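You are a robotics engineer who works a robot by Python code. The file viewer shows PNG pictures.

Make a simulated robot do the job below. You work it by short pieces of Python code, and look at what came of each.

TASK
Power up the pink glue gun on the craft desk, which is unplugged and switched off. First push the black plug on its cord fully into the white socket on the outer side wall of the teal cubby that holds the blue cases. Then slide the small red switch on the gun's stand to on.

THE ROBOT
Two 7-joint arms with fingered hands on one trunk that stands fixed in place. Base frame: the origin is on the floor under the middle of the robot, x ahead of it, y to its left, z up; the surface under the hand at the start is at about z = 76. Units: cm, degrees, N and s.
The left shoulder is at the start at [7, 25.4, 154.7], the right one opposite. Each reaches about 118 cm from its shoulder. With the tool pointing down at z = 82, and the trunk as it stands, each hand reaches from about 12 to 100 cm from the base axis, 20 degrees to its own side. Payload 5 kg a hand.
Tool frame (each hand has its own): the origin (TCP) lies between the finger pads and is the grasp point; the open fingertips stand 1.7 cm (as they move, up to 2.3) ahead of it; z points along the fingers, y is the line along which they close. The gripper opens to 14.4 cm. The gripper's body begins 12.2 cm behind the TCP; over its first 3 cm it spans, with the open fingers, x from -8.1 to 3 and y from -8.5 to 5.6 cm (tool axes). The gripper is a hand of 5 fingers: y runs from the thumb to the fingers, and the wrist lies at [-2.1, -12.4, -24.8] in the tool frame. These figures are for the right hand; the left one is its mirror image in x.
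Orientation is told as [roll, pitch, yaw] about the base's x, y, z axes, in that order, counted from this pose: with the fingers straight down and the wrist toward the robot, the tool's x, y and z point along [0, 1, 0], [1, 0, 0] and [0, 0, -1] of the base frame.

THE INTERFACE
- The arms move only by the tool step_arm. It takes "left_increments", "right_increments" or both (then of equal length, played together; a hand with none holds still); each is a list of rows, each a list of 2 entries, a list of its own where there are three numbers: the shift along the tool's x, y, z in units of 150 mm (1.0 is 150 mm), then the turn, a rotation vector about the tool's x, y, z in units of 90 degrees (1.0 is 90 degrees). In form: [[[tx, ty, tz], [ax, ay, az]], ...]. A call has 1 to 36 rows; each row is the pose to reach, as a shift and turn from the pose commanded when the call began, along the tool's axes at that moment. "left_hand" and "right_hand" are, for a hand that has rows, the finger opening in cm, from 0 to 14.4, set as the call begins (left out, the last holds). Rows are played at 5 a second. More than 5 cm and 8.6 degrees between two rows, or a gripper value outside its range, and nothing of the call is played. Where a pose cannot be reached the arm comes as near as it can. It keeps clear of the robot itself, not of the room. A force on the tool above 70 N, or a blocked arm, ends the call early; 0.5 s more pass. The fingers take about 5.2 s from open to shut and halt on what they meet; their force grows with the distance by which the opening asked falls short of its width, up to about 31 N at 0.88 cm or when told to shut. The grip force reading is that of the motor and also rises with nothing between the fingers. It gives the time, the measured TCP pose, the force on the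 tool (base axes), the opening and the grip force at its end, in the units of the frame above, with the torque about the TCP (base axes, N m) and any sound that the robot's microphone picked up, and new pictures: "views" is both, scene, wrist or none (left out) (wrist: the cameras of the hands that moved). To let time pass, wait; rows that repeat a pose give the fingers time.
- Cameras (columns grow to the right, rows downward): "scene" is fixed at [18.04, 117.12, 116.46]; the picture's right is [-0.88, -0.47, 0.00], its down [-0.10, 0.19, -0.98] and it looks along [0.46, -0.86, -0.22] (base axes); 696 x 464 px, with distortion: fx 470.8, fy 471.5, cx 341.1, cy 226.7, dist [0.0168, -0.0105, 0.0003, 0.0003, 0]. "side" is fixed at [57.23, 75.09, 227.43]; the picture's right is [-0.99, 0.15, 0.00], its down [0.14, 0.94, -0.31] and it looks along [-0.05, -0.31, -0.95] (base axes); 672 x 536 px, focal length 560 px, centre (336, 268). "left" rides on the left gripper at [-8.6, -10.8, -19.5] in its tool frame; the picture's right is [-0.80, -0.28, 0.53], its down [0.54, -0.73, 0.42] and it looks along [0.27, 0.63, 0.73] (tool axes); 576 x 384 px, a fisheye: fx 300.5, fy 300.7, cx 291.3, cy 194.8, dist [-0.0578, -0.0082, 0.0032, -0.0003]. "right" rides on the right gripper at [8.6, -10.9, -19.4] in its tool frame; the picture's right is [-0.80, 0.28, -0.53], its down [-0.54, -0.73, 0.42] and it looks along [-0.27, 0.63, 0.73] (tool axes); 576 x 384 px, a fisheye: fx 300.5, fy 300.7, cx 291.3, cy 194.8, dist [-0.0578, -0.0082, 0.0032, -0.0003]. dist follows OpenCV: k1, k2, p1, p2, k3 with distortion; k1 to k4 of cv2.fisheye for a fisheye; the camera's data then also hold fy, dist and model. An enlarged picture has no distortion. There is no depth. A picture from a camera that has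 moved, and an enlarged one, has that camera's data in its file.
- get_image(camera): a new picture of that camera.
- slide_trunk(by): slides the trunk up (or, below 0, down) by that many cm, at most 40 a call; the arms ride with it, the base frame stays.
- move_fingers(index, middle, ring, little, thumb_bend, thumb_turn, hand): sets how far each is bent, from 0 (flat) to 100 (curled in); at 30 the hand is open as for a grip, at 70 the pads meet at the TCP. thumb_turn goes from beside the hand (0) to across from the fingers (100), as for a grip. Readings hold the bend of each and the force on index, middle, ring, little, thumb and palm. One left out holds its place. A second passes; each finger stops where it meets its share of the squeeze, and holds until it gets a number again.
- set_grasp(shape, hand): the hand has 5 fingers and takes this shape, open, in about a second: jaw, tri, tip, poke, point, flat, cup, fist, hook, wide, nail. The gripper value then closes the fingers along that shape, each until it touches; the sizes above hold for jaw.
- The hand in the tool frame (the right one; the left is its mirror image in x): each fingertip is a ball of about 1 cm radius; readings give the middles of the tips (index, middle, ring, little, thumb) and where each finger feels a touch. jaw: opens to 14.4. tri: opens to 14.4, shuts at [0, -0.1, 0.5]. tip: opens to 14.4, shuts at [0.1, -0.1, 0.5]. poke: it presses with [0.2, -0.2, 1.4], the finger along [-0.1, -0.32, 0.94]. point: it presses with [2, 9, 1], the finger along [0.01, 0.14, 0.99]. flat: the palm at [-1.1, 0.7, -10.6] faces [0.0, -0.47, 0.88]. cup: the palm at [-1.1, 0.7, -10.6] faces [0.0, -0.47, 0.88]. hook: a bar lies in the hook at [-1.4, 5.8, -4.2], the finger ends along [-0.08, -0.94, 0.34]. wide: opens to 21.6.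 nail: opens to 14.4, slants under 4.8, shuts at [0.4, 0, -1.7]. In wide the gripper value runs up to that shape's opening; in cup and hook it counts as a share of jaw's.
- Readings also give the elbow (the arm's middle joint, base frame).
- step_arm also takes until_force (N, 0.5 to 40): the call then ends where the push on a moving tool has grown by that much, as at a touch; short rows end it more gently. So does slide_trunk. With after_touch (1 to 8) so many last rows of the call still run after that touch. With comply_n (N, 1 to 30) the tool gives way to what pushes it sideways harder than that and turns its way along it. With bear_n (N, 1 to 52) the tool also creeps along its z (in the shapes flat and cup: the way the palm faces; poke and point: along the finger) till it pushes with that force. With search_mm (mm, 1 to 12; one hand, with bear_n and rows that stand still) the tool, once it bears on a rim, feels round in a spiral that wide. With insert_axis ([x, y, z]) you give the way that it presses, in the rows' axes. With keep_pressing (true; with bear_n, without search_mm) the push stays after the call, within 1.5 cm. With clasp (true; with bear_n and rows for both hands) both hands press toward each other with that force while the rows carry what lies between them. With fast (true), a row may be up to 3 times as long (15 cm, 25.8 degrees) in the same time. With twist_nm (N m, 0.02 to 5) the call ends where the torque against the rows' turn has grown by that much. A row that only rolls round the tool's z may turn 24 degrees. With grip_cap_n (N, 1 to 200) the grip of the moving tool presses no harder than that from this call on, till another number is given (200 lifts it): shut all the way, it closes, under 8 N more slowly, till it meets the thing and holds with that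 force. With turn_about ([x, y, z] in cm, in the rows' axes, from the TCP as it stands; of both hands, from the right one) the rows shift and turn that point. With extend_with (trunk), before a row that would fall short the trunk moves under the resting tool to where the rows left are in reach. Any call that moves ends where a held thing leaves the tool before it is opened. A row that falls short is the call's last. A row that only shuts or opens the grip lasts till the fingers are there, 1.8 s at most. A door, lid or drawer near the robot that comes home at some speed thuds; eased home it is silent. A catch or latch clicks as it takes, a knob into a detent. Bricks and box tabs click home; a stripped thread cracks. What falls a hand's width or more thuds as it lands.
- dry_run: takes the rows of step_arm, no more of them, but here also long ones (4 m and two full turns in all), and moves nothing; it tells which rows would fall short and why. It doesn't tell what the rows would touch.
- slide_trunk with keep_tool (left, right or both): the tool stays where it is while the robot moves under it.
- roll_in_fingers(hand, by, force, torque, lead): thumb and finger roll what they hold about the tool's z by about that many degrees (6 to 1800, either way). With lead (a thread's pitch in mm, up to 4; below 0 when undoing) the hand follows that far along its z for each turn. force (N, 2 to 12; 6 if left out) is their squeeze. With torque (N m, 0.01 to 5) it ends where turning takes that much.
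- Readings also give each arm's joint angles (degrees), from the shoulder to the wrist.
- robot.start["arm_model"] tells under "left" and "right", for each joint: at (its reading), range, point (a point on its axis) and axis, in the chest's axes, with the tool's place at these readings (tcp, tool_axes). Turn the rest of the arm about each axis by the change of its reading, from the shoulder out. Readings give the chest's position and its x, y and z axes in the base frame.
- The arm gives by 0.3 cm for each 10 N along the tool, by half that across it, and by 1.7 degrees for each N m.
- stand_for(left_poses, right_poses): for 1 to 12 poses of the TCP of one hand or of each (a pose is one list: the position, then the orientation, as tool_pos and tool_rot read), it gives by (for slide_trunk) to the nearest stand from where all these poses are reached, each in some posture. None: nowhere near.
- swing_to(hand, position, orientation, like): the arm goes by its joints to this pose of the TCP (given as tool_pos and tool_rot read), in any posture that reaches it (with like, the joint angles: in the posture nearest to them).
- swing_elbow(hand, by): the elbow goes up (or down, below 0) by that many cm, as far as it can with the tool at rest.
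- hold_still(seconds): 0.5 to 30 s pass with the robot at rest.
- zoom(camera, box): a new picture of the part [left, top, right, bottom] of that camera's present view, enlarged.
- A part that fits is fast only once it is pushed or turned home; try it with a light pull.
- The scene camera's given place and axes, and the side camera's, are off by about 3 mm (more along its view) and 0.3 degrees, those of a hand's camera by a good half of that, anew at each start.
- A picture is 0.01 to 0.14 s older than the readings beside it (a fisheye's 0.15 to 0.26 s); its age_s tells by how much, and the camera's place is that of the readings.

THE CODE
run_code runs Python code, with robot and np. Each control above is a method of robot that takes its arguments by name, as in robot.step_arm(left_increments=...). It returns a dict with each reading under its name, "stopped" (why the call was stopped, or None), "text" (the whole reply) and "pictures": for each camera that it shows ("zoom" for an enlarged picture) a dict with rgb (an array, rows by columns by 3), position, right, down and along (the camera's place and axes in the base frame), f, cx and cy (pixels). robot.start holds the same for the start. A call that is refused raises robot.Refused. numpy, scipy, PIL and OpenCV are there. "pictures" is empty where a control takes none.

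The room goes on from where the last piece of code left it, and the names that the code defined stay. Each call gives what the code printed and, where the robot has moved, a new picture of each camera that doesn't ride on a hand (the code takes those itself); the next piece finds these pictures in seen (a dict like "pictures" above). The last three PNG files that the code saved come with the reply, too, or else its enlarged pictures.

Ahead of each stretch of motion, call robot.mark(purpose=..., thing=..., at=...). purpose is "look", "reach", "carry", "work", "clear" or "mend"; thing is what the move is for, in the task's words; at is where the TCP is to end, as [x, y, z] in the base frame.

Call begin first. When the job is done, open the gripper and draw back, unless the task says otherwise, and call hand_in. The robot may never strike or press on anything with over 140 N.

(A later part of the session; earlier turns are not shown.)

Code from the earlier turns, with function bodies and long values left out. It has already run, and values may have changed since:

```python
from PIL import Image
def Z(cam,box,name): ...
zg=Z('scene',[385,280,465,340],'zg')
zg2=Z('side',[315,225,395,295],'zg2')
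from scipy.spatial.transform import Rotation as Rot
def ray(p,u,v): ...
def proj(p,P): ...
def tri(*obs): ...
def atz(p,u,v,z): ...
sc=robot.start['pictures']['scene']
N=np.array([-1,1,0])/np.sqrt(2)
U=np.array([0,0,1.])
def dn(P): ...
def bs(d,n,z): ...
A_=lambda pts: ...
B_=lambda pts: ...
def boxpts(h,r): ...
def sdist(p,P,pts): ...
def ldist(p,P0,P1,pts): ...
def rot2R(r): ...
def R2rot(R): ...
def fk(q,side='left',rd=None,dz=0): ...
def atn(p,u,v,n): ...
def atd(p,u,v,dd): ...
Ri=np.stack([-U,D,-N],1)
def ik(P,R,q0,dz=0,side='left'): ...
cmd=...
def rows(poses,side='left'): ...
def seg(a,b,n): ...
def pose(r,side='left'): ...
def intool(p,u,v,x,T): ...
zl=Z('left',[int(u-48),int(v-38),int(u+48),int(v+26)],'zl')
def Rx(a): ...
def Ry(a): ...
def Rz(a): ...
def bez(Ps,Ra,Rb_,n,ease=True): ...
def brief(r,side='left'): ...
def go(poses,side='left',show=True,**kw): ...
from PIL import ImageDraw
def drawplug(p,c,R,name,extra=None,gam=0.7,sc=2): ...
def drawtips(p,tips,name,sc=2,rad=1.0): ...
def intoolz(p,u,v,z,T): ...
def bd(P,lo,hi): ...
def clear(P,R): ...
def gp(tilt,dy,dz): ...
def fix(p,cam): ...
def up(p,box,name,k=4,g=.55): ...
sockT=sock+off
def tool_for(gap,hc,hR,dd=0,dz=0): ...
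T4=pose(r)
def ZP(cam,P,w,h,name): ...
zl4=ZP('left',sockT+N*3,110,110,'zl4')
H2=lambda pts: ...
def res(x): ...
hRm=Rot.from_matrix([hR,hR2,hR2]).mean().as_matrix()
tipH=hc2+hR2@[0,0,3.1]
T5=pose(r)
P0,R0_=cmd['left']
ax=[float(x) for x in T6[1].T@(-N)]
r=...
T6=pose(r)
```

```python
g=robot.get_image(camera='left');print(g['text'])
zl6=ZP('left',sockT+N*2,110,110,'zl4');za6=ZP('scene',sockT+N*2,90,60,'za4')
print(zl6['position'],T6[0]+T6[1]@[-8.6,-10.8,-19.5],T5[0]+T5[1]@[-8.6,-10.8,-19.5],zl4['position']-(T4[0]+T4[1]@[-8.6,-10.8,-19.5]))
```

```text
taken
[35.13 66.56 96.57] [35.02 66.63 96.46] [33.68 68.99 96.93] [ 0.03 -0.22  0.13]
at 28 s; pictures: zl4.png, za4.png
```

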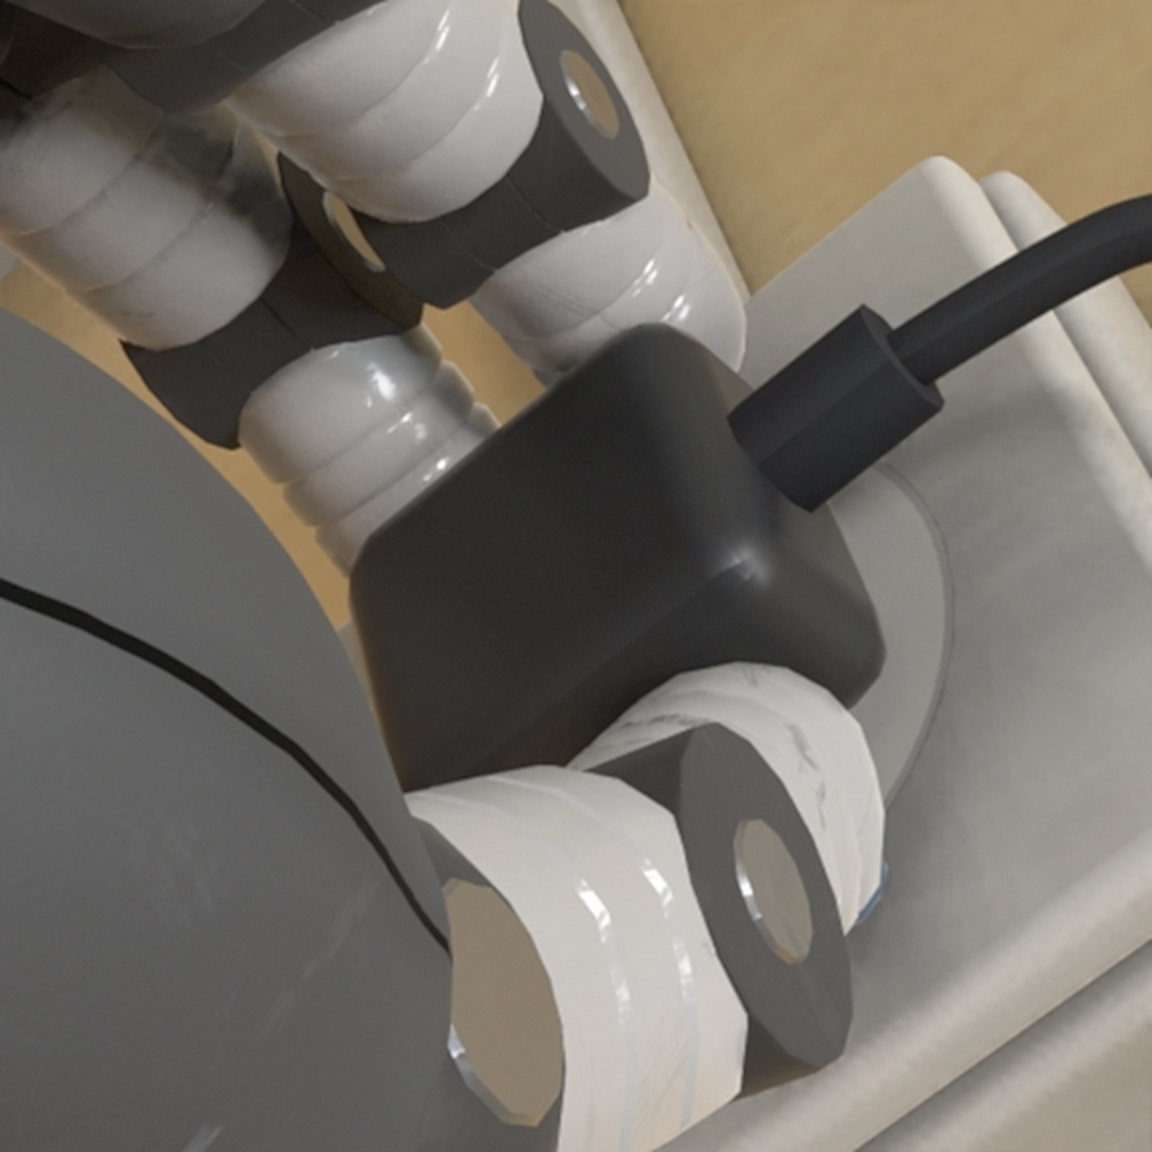

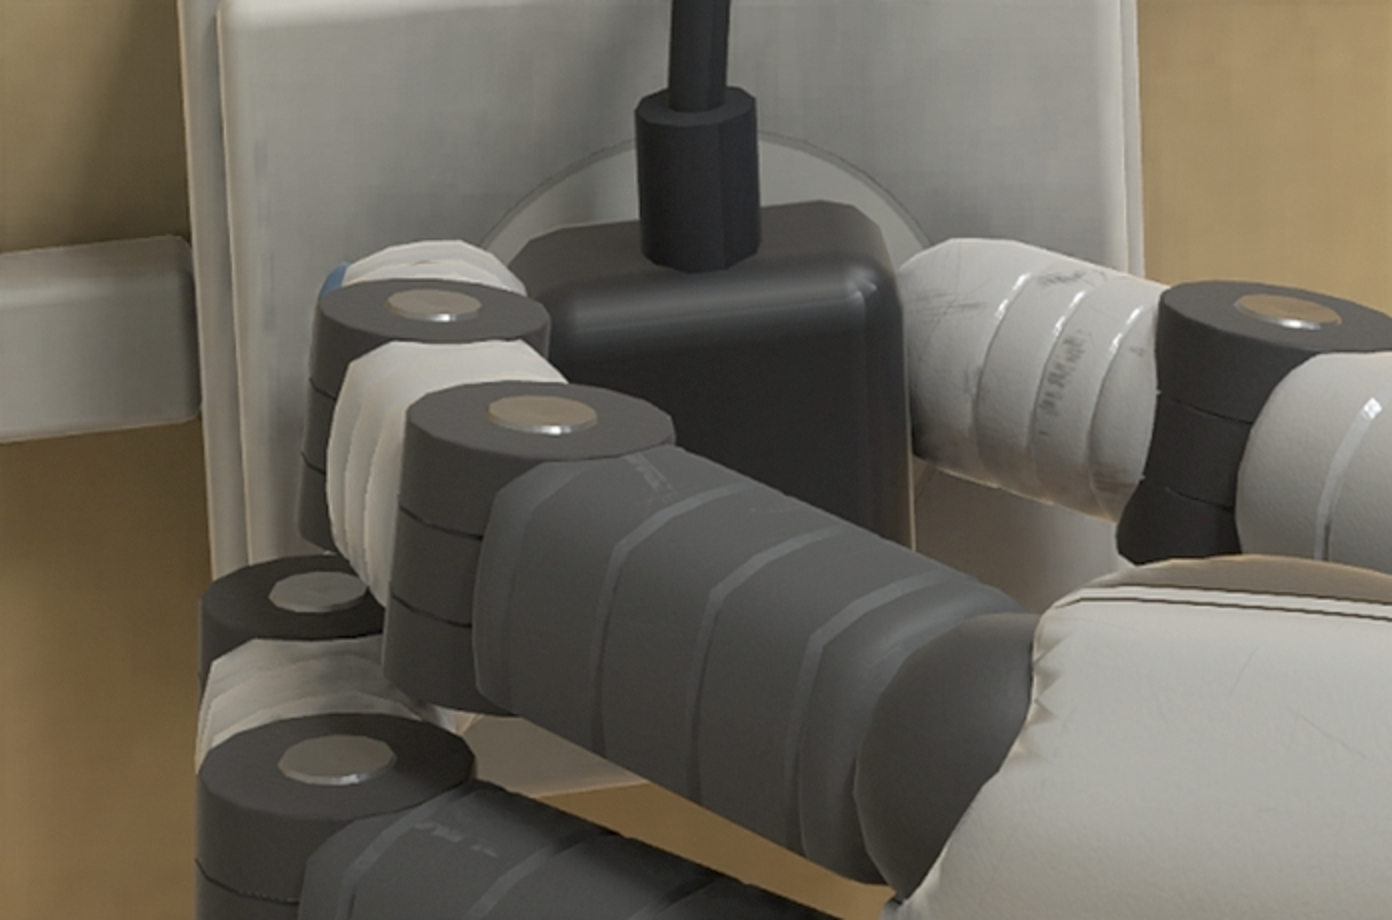

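```python
P0,R0_=cmd['left']
r=go([(P0+N*.3,R0_)],show=False);F=dn(r['left_ft_force']);print(F,dn(r['left_tool_pos']),r['left_finger forces'])
if F[1]>10:
    P0,R0_=cmd['left'];d=(F[1]-4)/20
    r=go([(P0+N*d/2,R0_),(P0+N*d,R0_)],show=False);F=dn(r['left_ft_force']);print(F,dn(r['left_tool_pos']),r['left_finger forces'])
r=robot.move_fingers(index=42,middle=42,thumb_bend=67,hand='left');brief(r)
zb7=ZP('side',sockT+N*3,60,48,'zb4')
```

```text
[-11.03  33.38   1.9 ] [87.48  5.99 88.73] [13.5, 12.2, 0.1, 0.0, 52.3, 0.1]
[-9.4  10.54  1.6 ] [87.74  6.   88.9 ] [11.4, 10.2, 0.1, 0.0, 38.5, 0.0]
stopped: None t 30.5
left_tool_pos: [58.37, 65.72, 88.9]
left_tool_rot: [-88.4, -5.5, 56.4]
left_ft_force: [-3.4, -5.9, 0.9]
left_mean force: [-7.16, 6.91, 1.66]
left_wrist_torque: [-0.01, 0.04, -0.04]
left_finger_gap: 7.75
left_finger_force: 2.6
left_shape: fingers
left_bend: [42.0, 42.0, 95.0, 96.0, 65.0, 100.0]
left_finger forces: [0.0, 0.0, 0.1, 0.1, 6.0, 0.1]
left_fingertips: [[-1.02, 5.88, 0.69], [1.58, 5.96, 0.68], [3.55, -1.0, -7.85], [5.03, -1.25, -8.77], [-0.09, -3.27, 0.76]]
left_touch: [-, -, -, -, [0.09, -2.53, 1.05]]
left_joint angles: [-16.6, 18.6, 37.7, 86.0, 127.6, -34.6, -19.3]
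left_elbow: [-2.55, 42.5, 94.13]
chest position: [0.71, 0.1, 136.61]
TCP dnz [87.74  5.2  88.9 ]
at 30 s; pictures: scene, side, zb4.png
```

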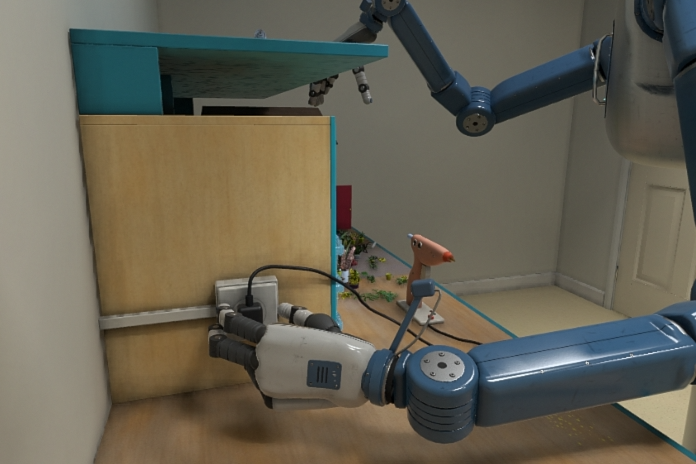

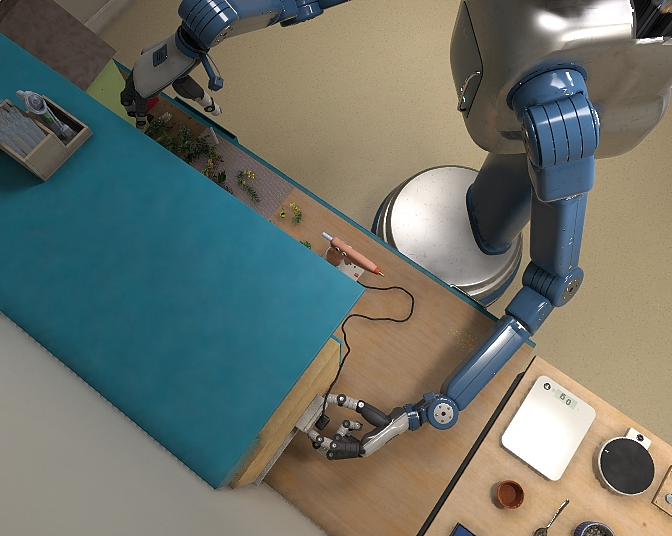

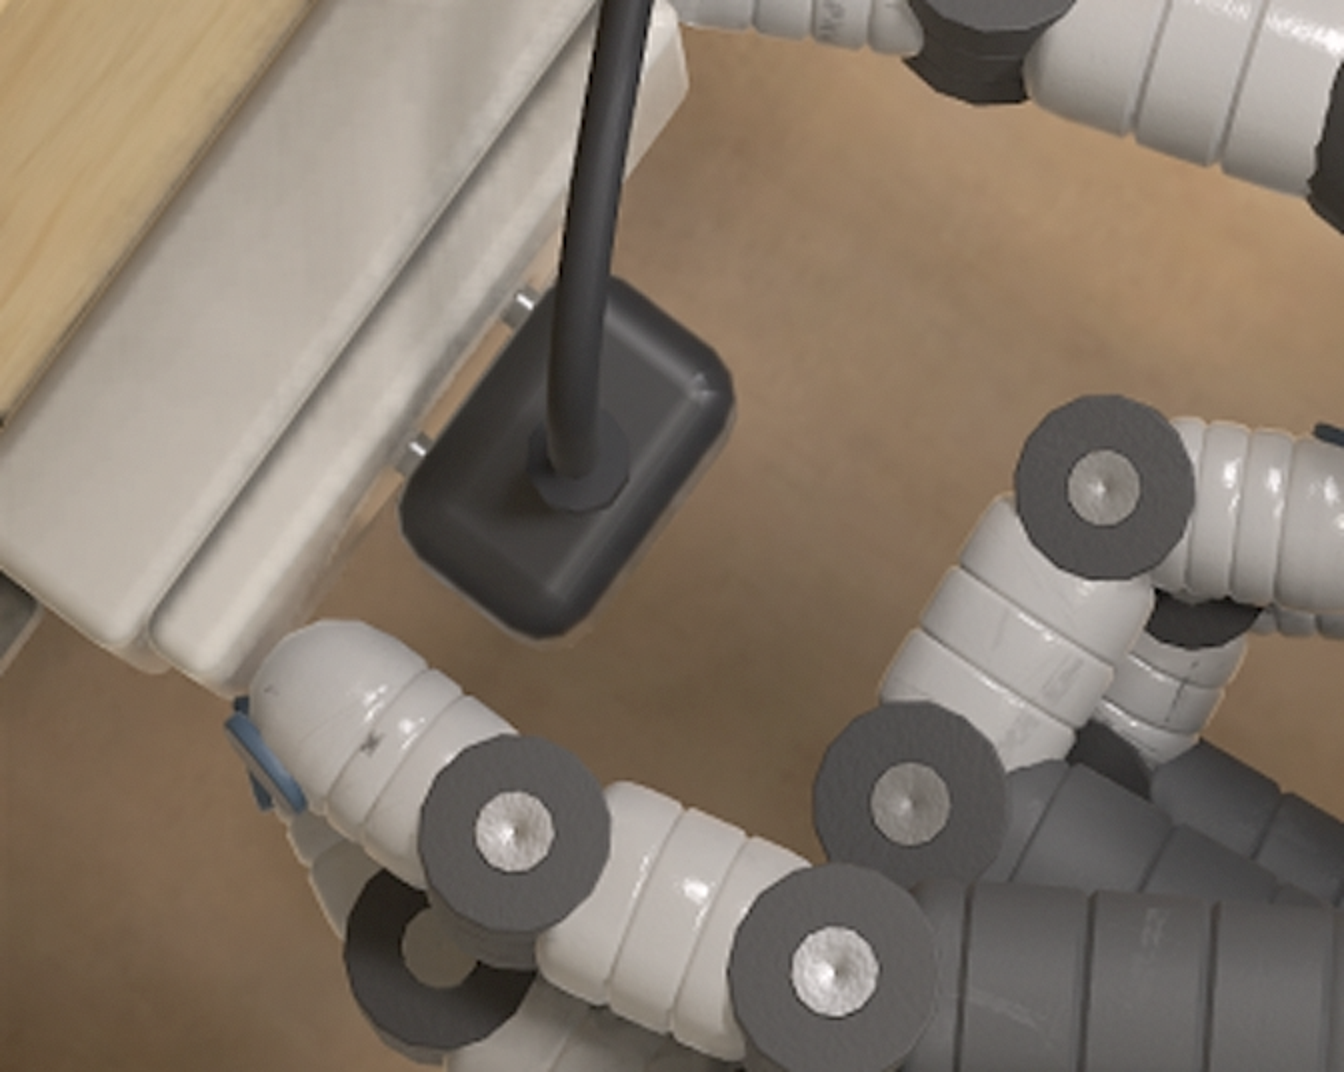

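```python
T7=pose(r);cmd['left']=T7;P0,R7=T7
pk=np.array([-.2,-.2,1.4])
Pp=sockT+N*(2.6+1.8)-R7@pk
robot.mark(purpose='reach',thing='black plug',at=[float(x) for x in Pp])
print(dn(Pp))
r=go(bez([P0,P0+bs(-1.2,2.5,0),Pp+bs(-3,0,0),Pp],R7,R7,7),show=False);print(r['stopped'],r['left_finger forces'])
r=robot.set_grasp(shape='poke',hand='left');brief(r);T8=pose(r)
print('index tip rel',dn(T8[0]+T8[1]@r['left_fingertips'][0]-sockT))
zb8=ZP('side',sockT+N*7,100,80,'zb4');za8=ZP('scene',sockT+N*5,150,100,'za4')
```

```text
[89.99 10.33 88.85]
None [0.1, 0.0, 0.0, 0.0, 0.1, 0.0]
stopped: None t 33.9
left_tool_pos: [56.0, 71.24, 88.76]
left_tool_rot: [-88.2, -5.3, 56.5]
left_ft_force: [-0.1, 1.1, 0.3]
left_wrist_torque: [0.03, 0.01, 0.03]
left_finger_gap: 0.0
left_finger_force: 0.0
left_shape: poke
left_bend: [69.0, 92.0, 92.0, 93.0, 100.0, 92.0]
left_finger forces: [0.0, 0.0, 0.0, 0.0, 0.1, 0.0]
left_fingertips: [[-0.28, 0.43, 0.61], [1.27, -0.41, -6.38], [3.64, -0.98, -7.03], [5.42, -1.21, -8.07], [-1.63, -0.17, -5.19]]
left_joint angles: [-16.3, 22.1, 40.9, 80.2, 130.0, -39.6, -19.8]
left_elbow: [-2.19, 44.94, 95.41]
chest position: [0.56, 0.37, 136.75]
TCP dnz [89.97 10.78 88.76]
index tip rel [0.44 5.74 0.07]
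at 34 s; pictures: scene, side, zb4.png, za4.png
```

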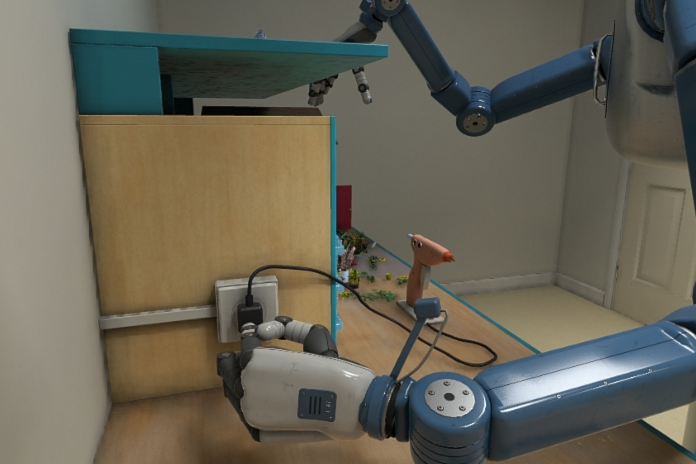

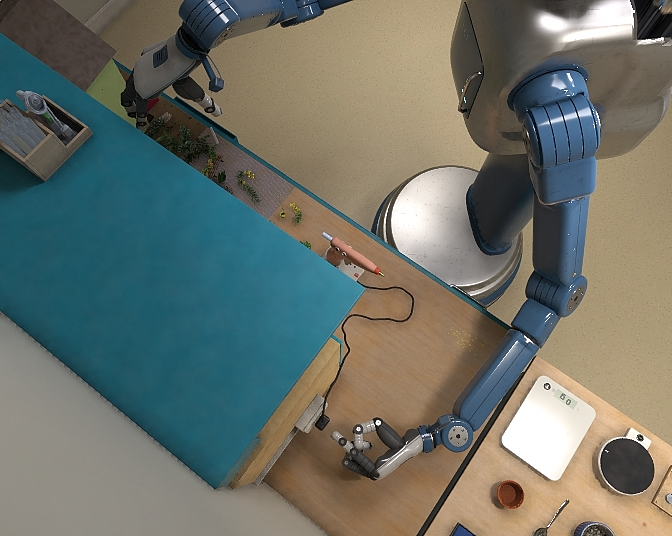

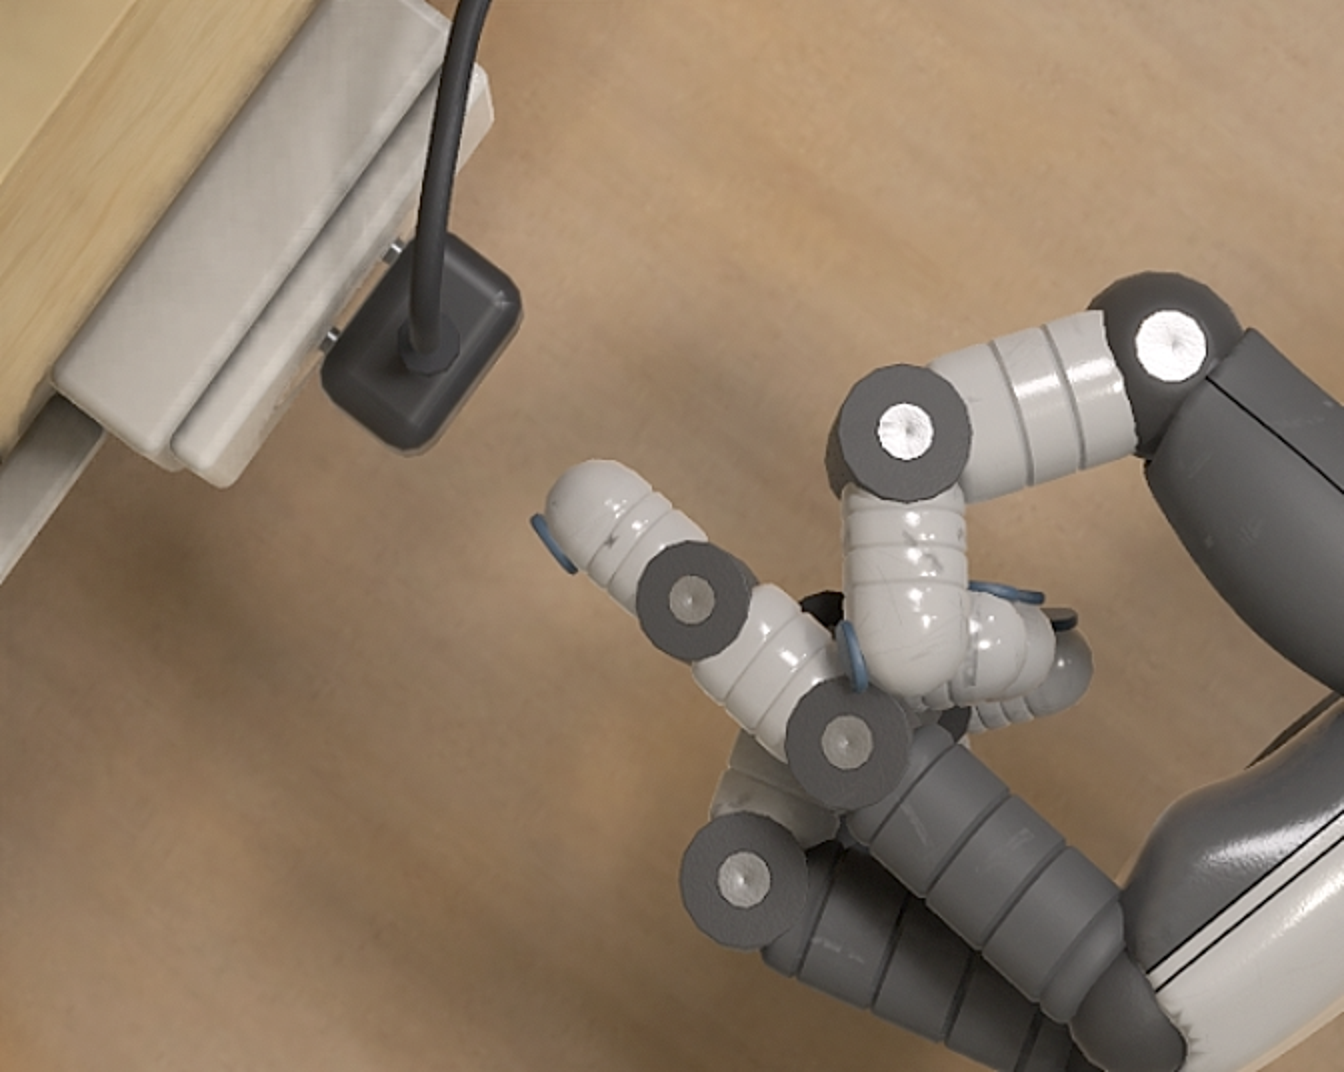

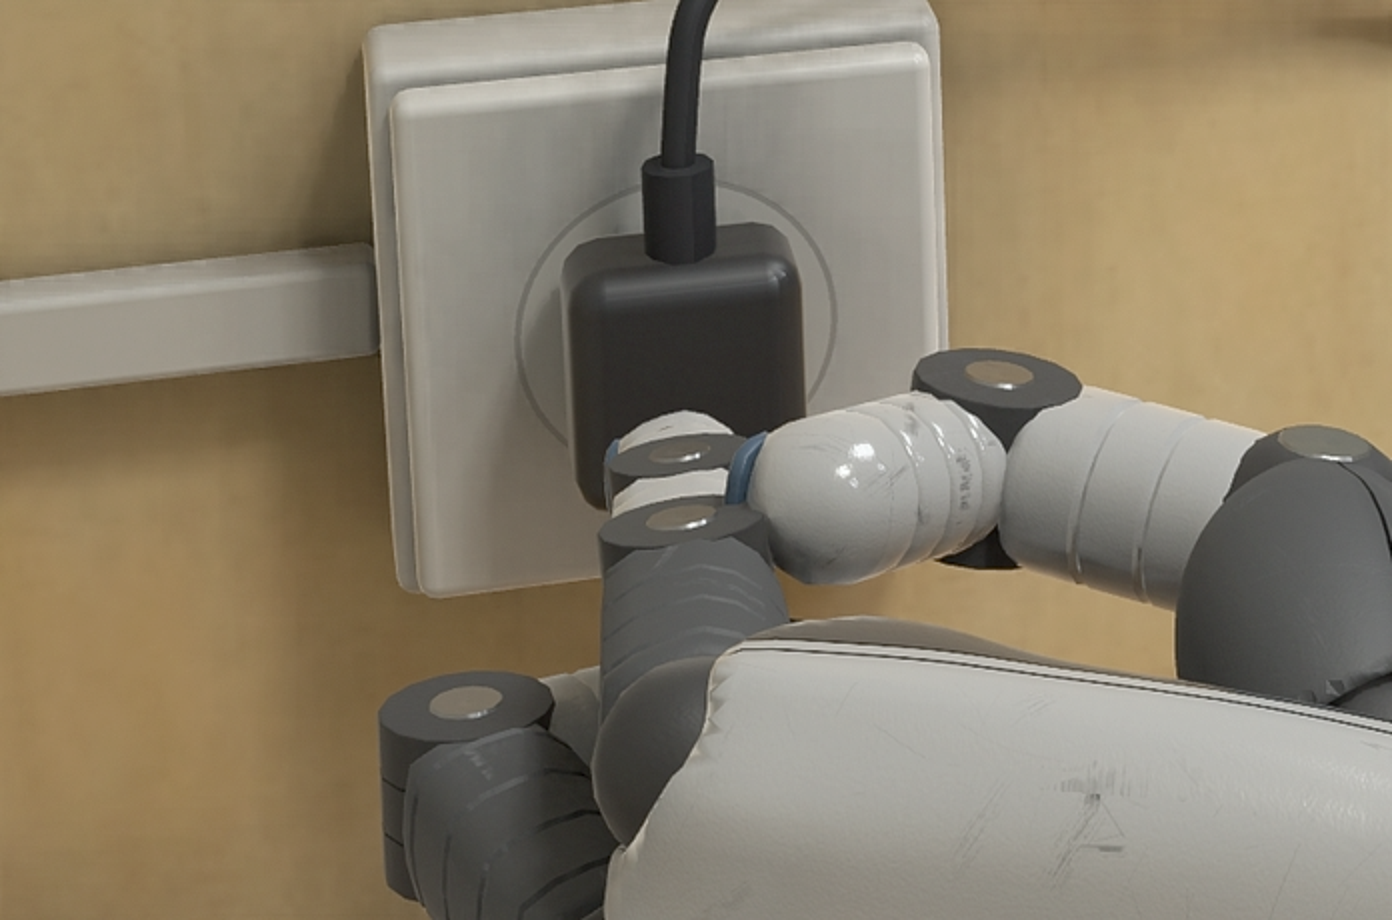

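```python
cmd['left']=T8;it=np.array(r['left_fingertips'][0])
tp=lambda n:(sockT+N*n-T8[1]@it,T8[1])
robot.mark(purpose='work',thing='black plug',at=[float(x) for x in tp(3.3)[0]])
r=go([tp(n) for n in [5.2,4.7,4.2,3.8]+list(np.arange(3.5,.9,-.25))],until_force=28);T9=pose(r)
print('index tip rel',dn(T9[0]+T9[1]@r['left_fingertips'][0]-sockT),dn(r['left_ft_force']))
zb9=ZP('side',sockT+N*3,60,48,'zb4');zg3=ZP('side',[44.5,28,77.5],50,40,'zg3')
```

```text
stopped: stopped in row 13 (left hand): the force on the tool changed by as much as was asked; the commanded pose now lies on the row's line, as far along as the tool got t 37.1
left_tool_pos: [57.35, 69.16, 88.8]
left_tool_rot: [-88.9, -5.2, 56.9]
left_ft_force: [-6.4, 4.6, -1.3]
left_wrist_torque: [-0.04, 0.0, 0.03]
left_finger_gap: 0.0
left_finger_force: 0.0
left_shape: poke
left_bend: [71.0, 93.0, 95.0, 96.0, 100.0, 100.0]
left_finger forces: [7.3, 0.1, 0.0, 0.0, 0.0, 0.1]
left_fingertips: [[-0.38, 0.16, 0.36], [1.32, -0.5, -6.67], [3.57, -0.98, -7.87], [5.27, -1.2, -8.81], [-0.79, -0.48, -5.85]]
left_touch: [[-0.69, 0.56, 1.63], -, -, -, -]
left_joint angles: [-15.7, 20.3, 40.0, 82.4, 128.2, -37.3, -19.0]
left_elbow: [-1.57, 43.52, 94.47]
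left joints allow a turn about the tool's z of: [90.0, -190.0]
chest position: [0.56, 0.33, 136.75]
heard: snap
stopped in row 13 (left hand): the force on the tool changed by as much as was asked; the commanded pose now lies on the row's line, as far along as the tool got
TCP dnz [89.46  8.35 88.8 ]
index tip rel [-0.4   3.51  0.19] [-1.27  7.78 -1.3 ]
at 37 s; pictures: scene, side, zb4.png, zg3.png
```

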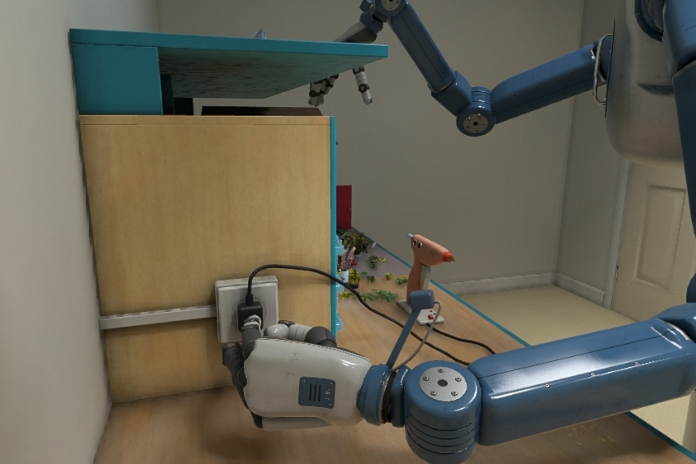

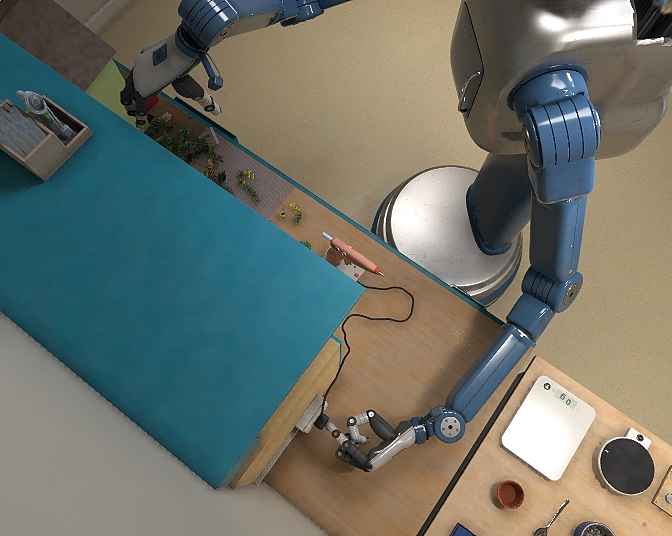

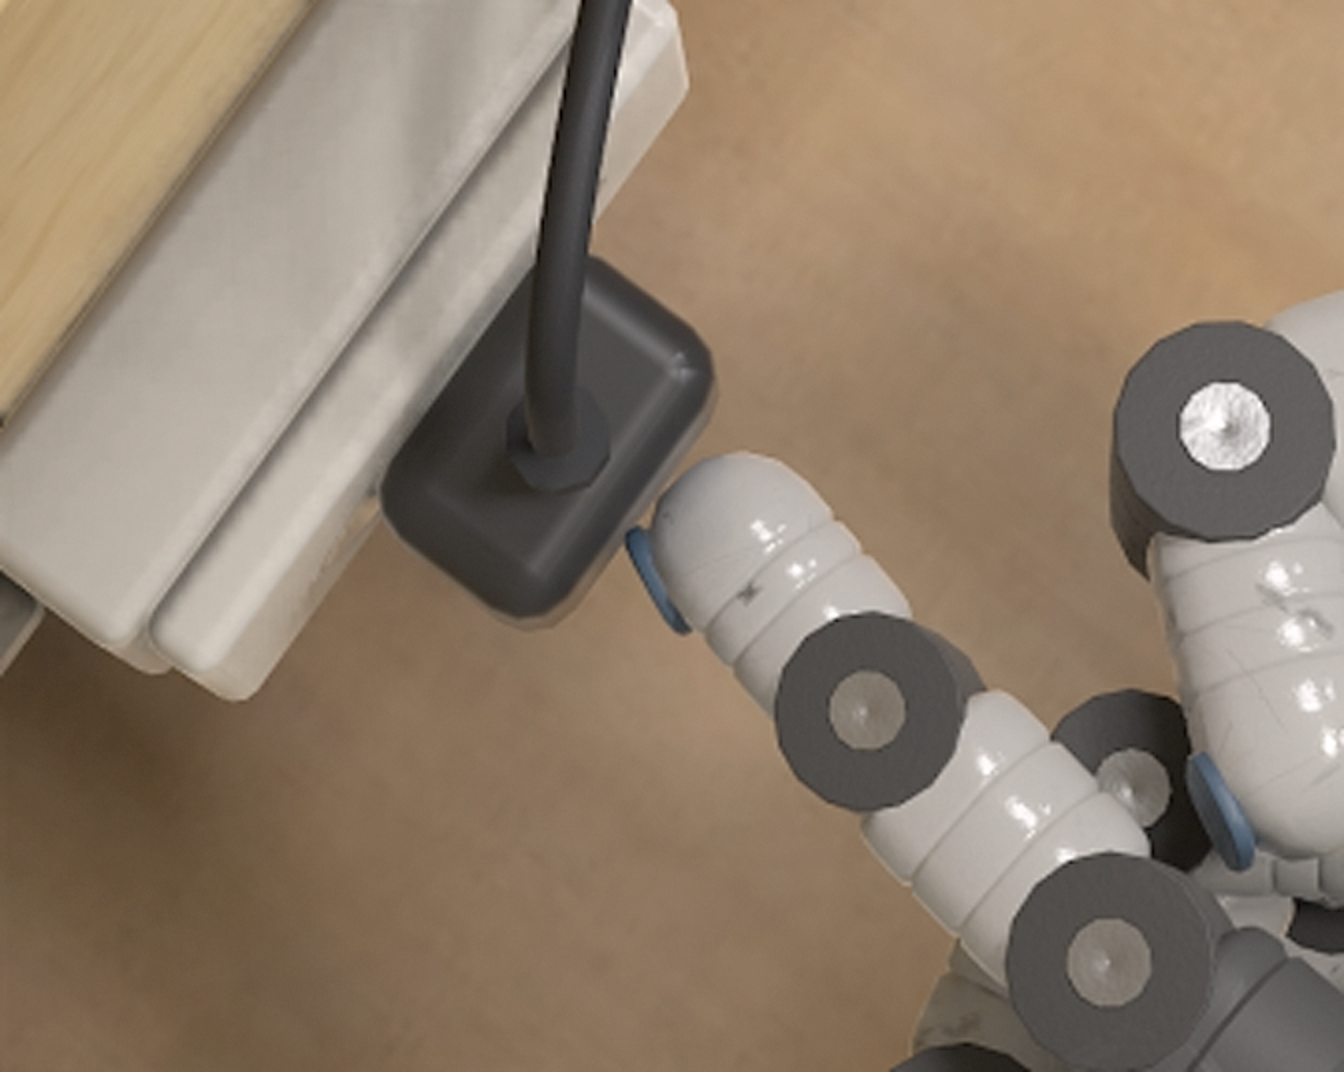

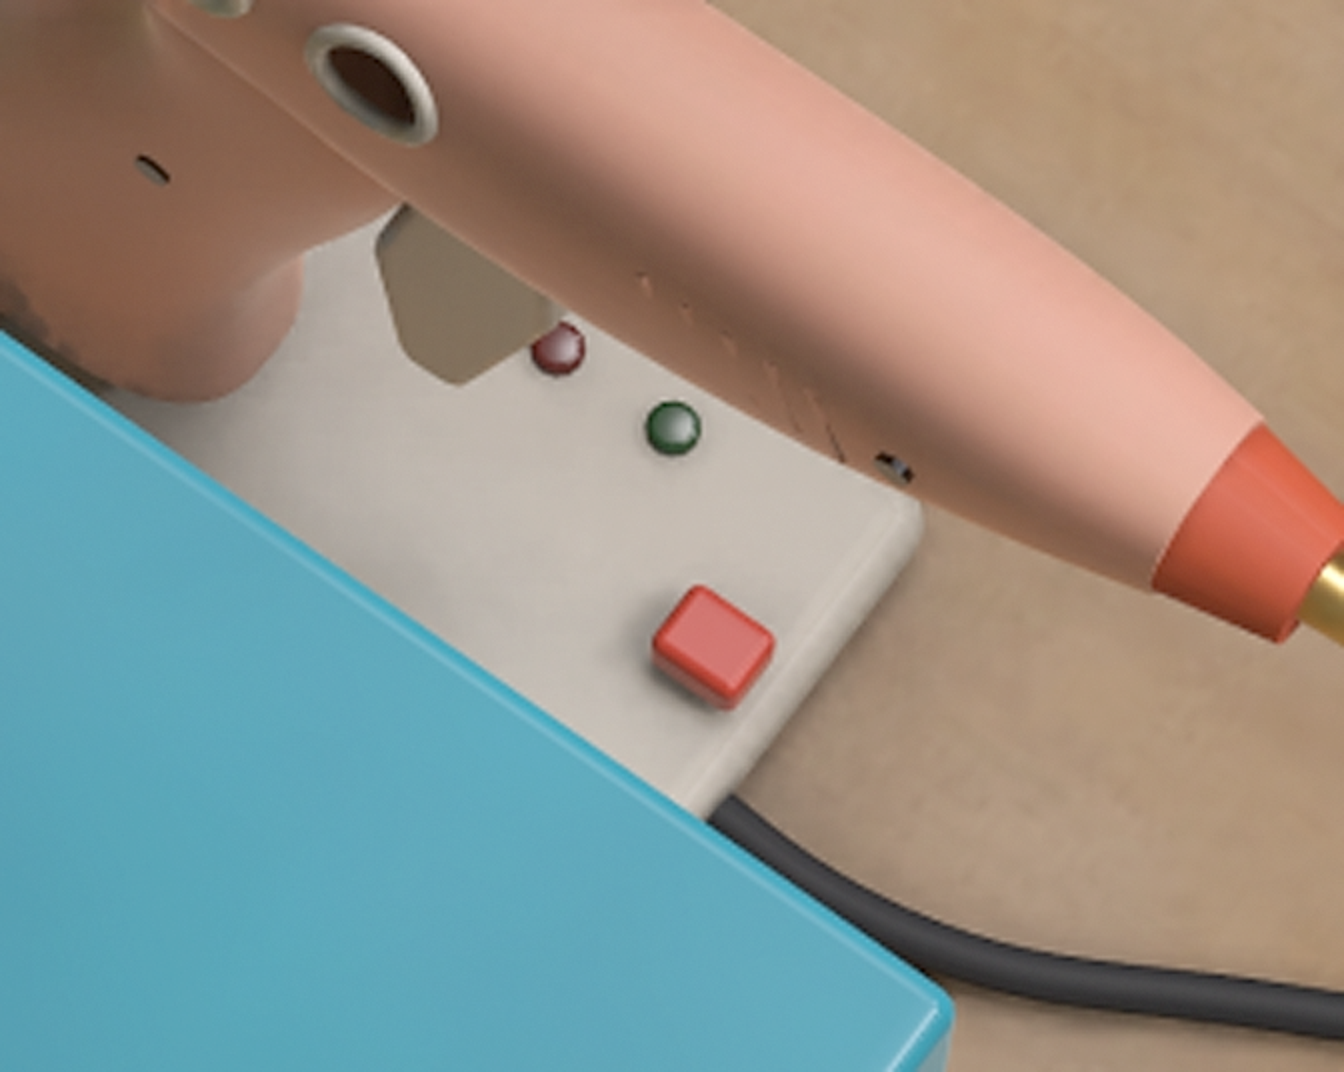

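```python
zlF=fix(zl,'left');zgF=fix(zg,'scene');zg2F=fix(zg2,'side');zg3F=fix(zg3,'side')
for n,o in [('switch top',[(zgF,392,271),(zg2F,348,381),(zlF,236,352)]),('green',[(zgF,420,258),(zg2F,336,321),(zlF,311.5,318)]),('red',[(zgF,394.5,238),(zg2F,303.5,299),(zlF,320,278.5)]),('nozzle',[(zg2F,561,393),(zlF,104,337)]),('cord',[(zgF,367,331),(zlF,188,397)])]:
    X,e=tri(*o);print(n,dn(X),e, dn(tri(*o[:2])[0]))
print('switch corners',[dn(atz(zg3F,*H2(uv),77.72)) for uv in [(698,582),(779,638),(731,701),(650,645)]])
print('stand hand cam',[dn(atz(zlF,*uv,76.5)) for uv in [(136,392),(338,402),(403,86)]])
print('stand scene',[dn(atz(zgF,*uv,76.5)) for uv in [(306,341),(503,316),(122,177)]])
print('stand side',[dn(atz(zg3F,*H2(uv),76.6)) for uv in [(918,540),(712,818),(905,497)]])
print('trigger low',dn(tri((zgF,330,74),(zg3F,*H2((458,385))))[0]))
S_=seen['scene'];D_=seen['side']
# cord course
cs=[(252,285),(272,266),(300,268),(335,276),(360,292),(385,310)]
cd=np.array([(322,420),(325,402),(333,385),(340,370),(343,350),(343,330),(346,320),(355,316),(375,320),(395,321),(408,317)],float)
cdd=np.vstack([np.linspace(a,b,10) for a,b in zip(cd,cd[1:])])
for u,v in cs:
    best=min((tri((S_,u,v),(D_,*q)) for q in cdd),key=lambda t:t[1][0]);print('cord',dn(best[0]),best[1])
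print('cord on desk',[dn(atz(D_,*uv,76.2)) for uv in [(395,321),(412,308),(408,291),(395,287),(380,289),(365,286)]])
print('desk front',dn(atz(D_,536,347,76)),dn(atz(D_,400,254,76)))
zo=Z('side',[290,210,470,440],'zo')
```

```text
switch top [ 52.19 -10.85  77.71] [0.05, 0.02, 0.06] [ 52.22 -10.86  77.75]
green [ 50.42 -12.61  77.13] [0.05, 0.06, 0.1] [ 50.43 -12.66  77.17]
red [ 50.43 -14.1   77.13] [0.05, 0.04, 0.08] [ 50.44 -14.13  77.16]
nozzle [52.21 -2.74 91.54] [0.04, 0.04] [52.21 -2.74 91.54]
cord [53.46 -9.66 76.67] [0.06, 0.06] [53.46 -9.66 76.67]
switch corners [array([ 51.82, -11.36,  77.72]), array([ 51.81, -10.32,  77.72]), array([ 52.67, -10.32,  77.72]), array([ 52.68, -11.36,  77.72])]
stand hand cam [array([55.05, -9.78, 76.5 ]), array([49.3 , -9.85, 76.5 ]), array([ 49.34, -22.22,  76.5 ])]
stand scene [array([55.11, -9.99, 76.5 ]), array([49.37, -9.92, 76.5 ]), array([ 55.2 , -21.98,  76.5 ])]
stand side [array([49.75, -9.94, 76.6 ]), array([53.52, -9.9 , 76.6 ]), array([ 49.44, -10.33,  76.6 ])]
trigger low [ 52.81 -13.81  82.31]
cord [89.33  5.56 93.81] [0.03, 0.03]
cord [86.19  4.03 95.88] [0.03, 0.03]
cord [81.9   3.16 94.92] [0.01, 0.01]
cord [75.9   1.23 92.45] [0.05, 0.05]
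cord [70.22 -2.49 87.83] [0.08, 0.08]
cord [64.74 -4.69 82.98] [0.04, 0.04]
cord on desk [array([56.16,  5.21, 76.2 ]), array([50.32,  6.92, 76.2 ]), array([46.92,  3.27, 76.2 ]), array([48.12, -0.32, 76.2 ]), array([51.1 , -3.38, 76.2 ]), array([52.89, -7.27, 76.2 ])]
desk front [39.28 40.13 76.  ] [39.08 -4.78 76.  ]
zo (536, 672, 3) {'position': array([ 57.23,  75.09, 227.43]), 'right': array([-0.99,  0.15,  0.  ]), 'down': array([ 0.14,  0.94, -0.31]), 'along': array([-0.05, -0.31, -0.95]), 'f': 1306.2, 'cx': 233.5, 'cy': 135.2, 'age_s': 0.049}
at 37 s; pictures: zo.png
```

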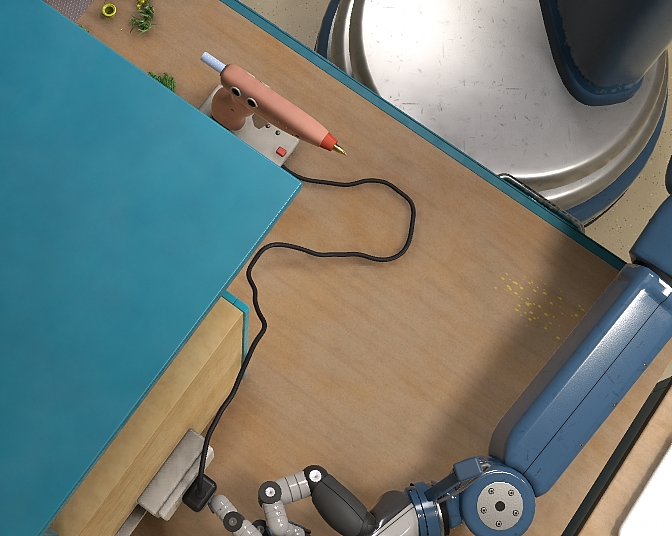

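```python
def cap(a,b,r,n=6): return [(np.array(a)+(np.array(b)-np.array(a))*t,r) for t in np.linspace(0,1,n)]
it=np.array([-.3,.3,.5])
HS=cap([-.6,1.3,-2.5],[-1.3,3.6,-12],1.2)+cap([1.4,4.6,-11.2],[1.4,4.5,-4.5],1.25)+cap([1.4,4.5,-4.5],[1.3,.5,-4.3],1.2)+cap([3.7,4,-11.5],[3.7,4,-4.9],1.25)+cap([3.7,4,-4.9],[3.6,0,-5.3],1.2)+cap([6.3,3,-12],[6.2,2.5,-6.3],1.25)+cap([6.2,2.5,-6.3],[5.5,-.8,-6.5],1.2)
HS+=cap([-.8,-.5,-5.8],[-1,-3.6,-4.5],1.3)+cap([-1,-3.6,-4.5],[-.5,-6,-8],1.5)+cap([-.5,-6,-8],[0,-4.5,-14],2.4)
for x in(-.5,2.5,5.7): HS+=cap([x,2.5,-12],[x*.7+.6,-5,-17.5],2.8)
HS+=cap([2.1,-7,-18],[2.1,-12.4,-24.8],4.5)+[(np.array([2.1,-12.4,-24.8]),7.),(np.array([-8.6,-10.8,-19.5])-np.array([.27,.63,.73])*1.3,2.3)]
HP=np.array([p for p,_ in HS]);HR=np.array([r_ for _,r_ in HS])
gun=cap([52.2,-2.9,91.5],[52.2,-5,91.5],.6)+cap([52.2,-6,91.5],[52.2,-21,91.5],2.3,10)+cap([52.2,-14.8,83],[52.2,-14.8,89],1.3)+cap([52.2,-18.5,78],[52.2,-18.5,90],2.3)
cord=cap([89.3,5.6,93.8],[86,4,96],.4)+cap([86,4,96],[75.9,1.2,92.5],.4,10)+cap([75.9,1.2,92.5],[70.2,-2.5,87.8],.4,10)+cap([70.2,-2.5,87.8],[64.7,-4.7,83],.4,10)+cap([64.7,-4.7,83],[61,-1,78.5],.4,10)+cap([61,-1,78.5],[56,5,76.3],.4,10)
def cl(P,R):
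    W=dn(HP@R.T+P)
    o=[(W[:,2]-HR-76.5).min()]
    for G in(gun,cord):
        GP=np.array([p for p,_ in G]);GR=np.array([r_ for _,r_ in G])
        o.append((np.linalg.norm(W[:,None]-GP,axis=2)-HR[:,None]-GR).min())
    return np.array(o)
out=[]
for yaw in range(-40,70,10):
  for pit in range(-40,21,10):
    for rol in range(-60,41,10):
        R=rot2R([rol,pit,yaw]);P=bs(52.2,-10.4,78.1)-R@it
        c=cl(P,R);f=dn(R@[.1,-.32,.94])
        out.append((min(c[0]*1.5,c[1],c[2]),rol,pit,yaw,c,f,dn(P+R@[2.1,-12.4,-24.8]),np.degrees(Rot.from_matrix(R@T9[1].T).magnitude())))
for o in sorted([o for o in out if o[0]>2.7],key=lambda o:o[5][1])[:25]: print(o[1:4],o[4],'finger',o[5],'wrist',o[6],round(o[7]))
```

```text
at 37 s; pictures: none, as the robot has not moved
```

```python
HP=HP[2:];HR=HR[2:]
out=[]
for yaw in range(-60,70,10):
  for pit in range(-40,31,10):
    for rol in range(-60,41,5):
        R=rot2R([rol,pit,yaw]);P=bs(52.2,-10.4,78.1)-R@it
        c=cl(P,R);f=dn(R@[.1,-.32,.94])
        out.append((min(c[0]*1.5,c[1],c[2]),rol,pit,yaw,c,f,dn(P+R@[2.1,-12.4,-24.8]),np.degrees(Rot.from_matrix(R@T9[1].T).magnitude())))
for o in sorted(out,key=lambda o:-o[0])[:10]: print(o[1:4],o[4],'finger',o[5],'wrist',o[6],round(o[7]))
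print()
for o in sorted([o for o in out if o[0]>2.],key=lambda o:o[5][1])[:20]: print(o[1:4],o[4],'finger',o[5],'wrist',o[6],round(o[7]))
```

```text
(-20, -40, 60) [1.32 1.74 9.79] finger [ 0.39 -0.13 -0.91] wrist [25.73 -6.2  87.52] 77
(-25, -40, 60) [1.12 1.98 9.27] finger [ 0.4  -0.21 -0.89] wrist [25.87 -4.14 86.72] 73
(-35, 10, -40) [1.78 1.62 2.57] finger [-0.5   0.42 -0.76] wrist [67.82  0.15 99.36] 110
(-15, -40, 60) [ 1.43  1.61 10.31] finger [ 0.38 -0.05 -0.92] wrist [25.72 -8.32 88.18] 82
(-40, -30, 60) [1.27 1.61 6.61] finger [ 0.25 -0.48 -0.84] wrist [28.28  1.93 87.2 ] 55
(-30, 0, -40) [2.99 1.6  2.61] finger [-0.41  0.29 -0.86] wrist [65.77  3.54 98.81] 107
(-25, -40, 50) [1.12 1.51 8.  ] finger [ 0.36 -0.28 -0.89] wrist [27.35  0.34 86.72] 70
(-30, -10, -40) [3.32 1.43 1.46] finger [-0.4   0.13 -0.91] wrist [65.47  6.93 96.29] 103
(-35, 10, -30) [1.78 1.54 1.4 ] finger [-0.56  0.32 -0.76] wrist [65.75  2.7  99.36] 102
(-10, -40, 60) [ 1.46  1.4  10.81] finger [ 0.37  0.03 -0.93] wrist [ 25.84 -10.47  88.7 ] 86
at 37 s; pictures: none, as the robot has not moved
```

```python
a=Image.fromarray(sc['rgb']).crop((390,225,470,335)).resize((800,1100),Image.BICUBIC);d=ImageDraw.Draw(a)
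for n in range(-24,0,2):
    for z in range(78,97,2):
        u,v=(proj(fix(sc,'scene'),bs(52.2,n,z))[0]-[390,225]+.5)*10
        d.ellipse([u-2,v-2,u+2,v+2],fill=(0,255,0) if (n%10==0 or z%10==0) else (255,255,255))
a.save('a.png')
it=np.array([-2,8.85,0.05])
HS2=cap([-1.9,8.4,-2.8],[-1.7,7.2,-6.3],1.1,3)+cap([-1.7,7.2,-6.3],[-1.3,3.6,-12],1.2)+HS[6:]
HP=np.array([p for p,_ in HS2]);HR=np.array([r_ for _,r_ in HS2])
out=[]
for yaw in range(-60,70,10):
  for pit in range(-40,31,5):
    for rol in range(-60,41,5):
        R=rot2R([rol,pit,yaw]);P=bs(52.2,-10.4,78.1)-R@it
        c=cl(P,R);f=dn(R@[0,.14,.99])
        out.append((min(c[0]*1.5,c[1],c[2]),rol,pit,yaw,c,f,dn(P+R@[2.1,-12.4,-24.8]),np.degrees(Rot.from_matrix(R@T9[1].T).magnitude())))
for o in sorted(out,key=lambda o:-o[0])[:8]: print(o[1:4],o[4],'finger',o[5],'wrist',o[6],round(o[7]))
print()
for o in sorted([o for o in out if o[0]>2.7],key=lambda o:o[5][1])[:20]: print(o[1:4],o[4],'finger',o[5],'wrist',o[6],round(o[7]))
```

```text
(-20, -5, 60) [ 2.62  3.42 11.61] finger [ 0.3  -0.27 -0.91] wrist [26.71 -4.44 98.11] 69
(-25, 0, 60) [ 2.43  3.3  11.31] finger [ 0.24 -0.37 -0.9 ] wrist [27.99 -2.17 98.89] 64
(-20, -5, 50) [ 2.62  3.27 11.39] finger [ 0.25 -0.32 -0.91] wrist [28.13 -0.11 98.11] 69
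(-10, -10, 40) [ 2.18  3.21 11.11] finger [ 0.29 -0.2  -0.94] wrist [27.97  0.1  97.81] 78
(-15, -5, 60) [ 3.01  3.17 11.72] finger [ 0.28 -0.19 -0.94] wrist [27.13 -6.36 99.1 ] 74
(-10, -10, 50) [ 2.18  3.08 11.87] finger [ 0.32 -0.14 -0.94] wrist [26.51 -4.26 97.81] 78
(-15, -5, 50) [ 3.01  3.07 11.54] finger [ 0.24 -0.24 -0.94] wrist [28.21 -2.07 99.1 ] 74
(-15, -10, 40) [ 2.01  3.44 10.48] finger [ 0.28 -0.28 -0.92] wrist [28.29  2.12 97.  ] 73

(-30, 5, 60) [ 2.2   2.87 11.02] finger [ 0.19 -0.46 -0.87] wrist [29.26 -0.01 99.35] 60
(-25, -5, 40) [2.   2.95 9.47] finger [ 0.18 -0.44 -0.88] wrist [30.55  5.77 96.96] 64
(-20, -10, 30) [1.81 2.99 7.96] finger [ 0.2  -0.4  -0.89] wrist [31.5   7.93 96.03] 70
(-25, -5, 50) [ 2.    3.61 11.25] finger [ 0.25 -0.4  -0.88] wrist [28.07  1.76 96.96] 64
(-25, 0, 60) [ 2.43  3.3  11.31] finger [ 0.24 -0.37 -0.9 ] wrist [27.99 -2.17 98.89] 64
(-20, -10, 40) [1.81 3.63 9.91] finger [ 0.27 -0.36 -0.89] wrist [28.63  4.06 96.03] 69
(-25, -5, 60) [ 2.    3.66 11.5 ] finger [ 0.32 -0.35 -0.88] wrist [26.32 -2.61 96.96] 64
(-15, -10, 30) [2.01 2.76 8.61] finger [ 0.23 -0.33 -0.92] wrist [30.83  6.09 97.  ] 75
(-20, -5, 50) [ 2.62  3.27 11.39] finger [ 0.25 -0.32 -0.91] wrist [28.13 -0.11 98.11] 69
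(-20, -10, 50) [ 1.81  3.57 11.57] finger [ 0.33 -0.31 -0.89] wrist [26.48 -0.25 96.03] 68
(-20, 0, 60) [ 3.05  2.92 11.41] finger [ 0.22 -0.29 -0.93] wrist [ 28.48  -3.97 100.05] 69
(-15, -10, 40) [ 2.01  3.44 10.48] finger [ 0.28 -0.28 -0.92] wrist [28.29  2.12 97.  ] 73
(-20, -5, 60) [ 2.62  3.42 11.61] finger [ 0.3  -0.27 -0.91] wrist [26.71 -4.44 98.11] 69
(-20, -10, 60) [ 1.81  3.43 11.81] finger [ 0.38 -0.25 -0.89] wrist [25.11 -4.87 96.03] 70
(-15, -5, 50) [ 3.01  3.07 11.54] finger [ 0.24 -0.24 -0.94] wrist [28.21 -2.07 99.1 ] 74
(-15, -10, 50) [ 2.01  3.32 11.72] finger [ 0.33 -0.23 -0.92] wrist [26.48 -2.22 97.  ] 73
(-10, -10, 40) [ 2.18  3.21 11.11] finger [ 0.29 -0.2  -0.94] wrist [27.97  0.1  97.81] 78
(-15, -5, 60) [ 3.01  3.17 11.72] finger [ 0.28 -0.19 -0.94] wrist [27.13 -6.36 99.1 ] 74
(-15, -10, 60) [ 2.01  3.18 11.92] finger [ 0.36 -0.17 -0.92] wrist [25.45 -6.81 97.  ] 74
(-10, -5, 50) [ 3.24  2.89 11.69] finger [ 0.24 -0.15 -0.96] wrist [28.32 -4.1  99.92] 79
at 37 s; pictures: a.png
```

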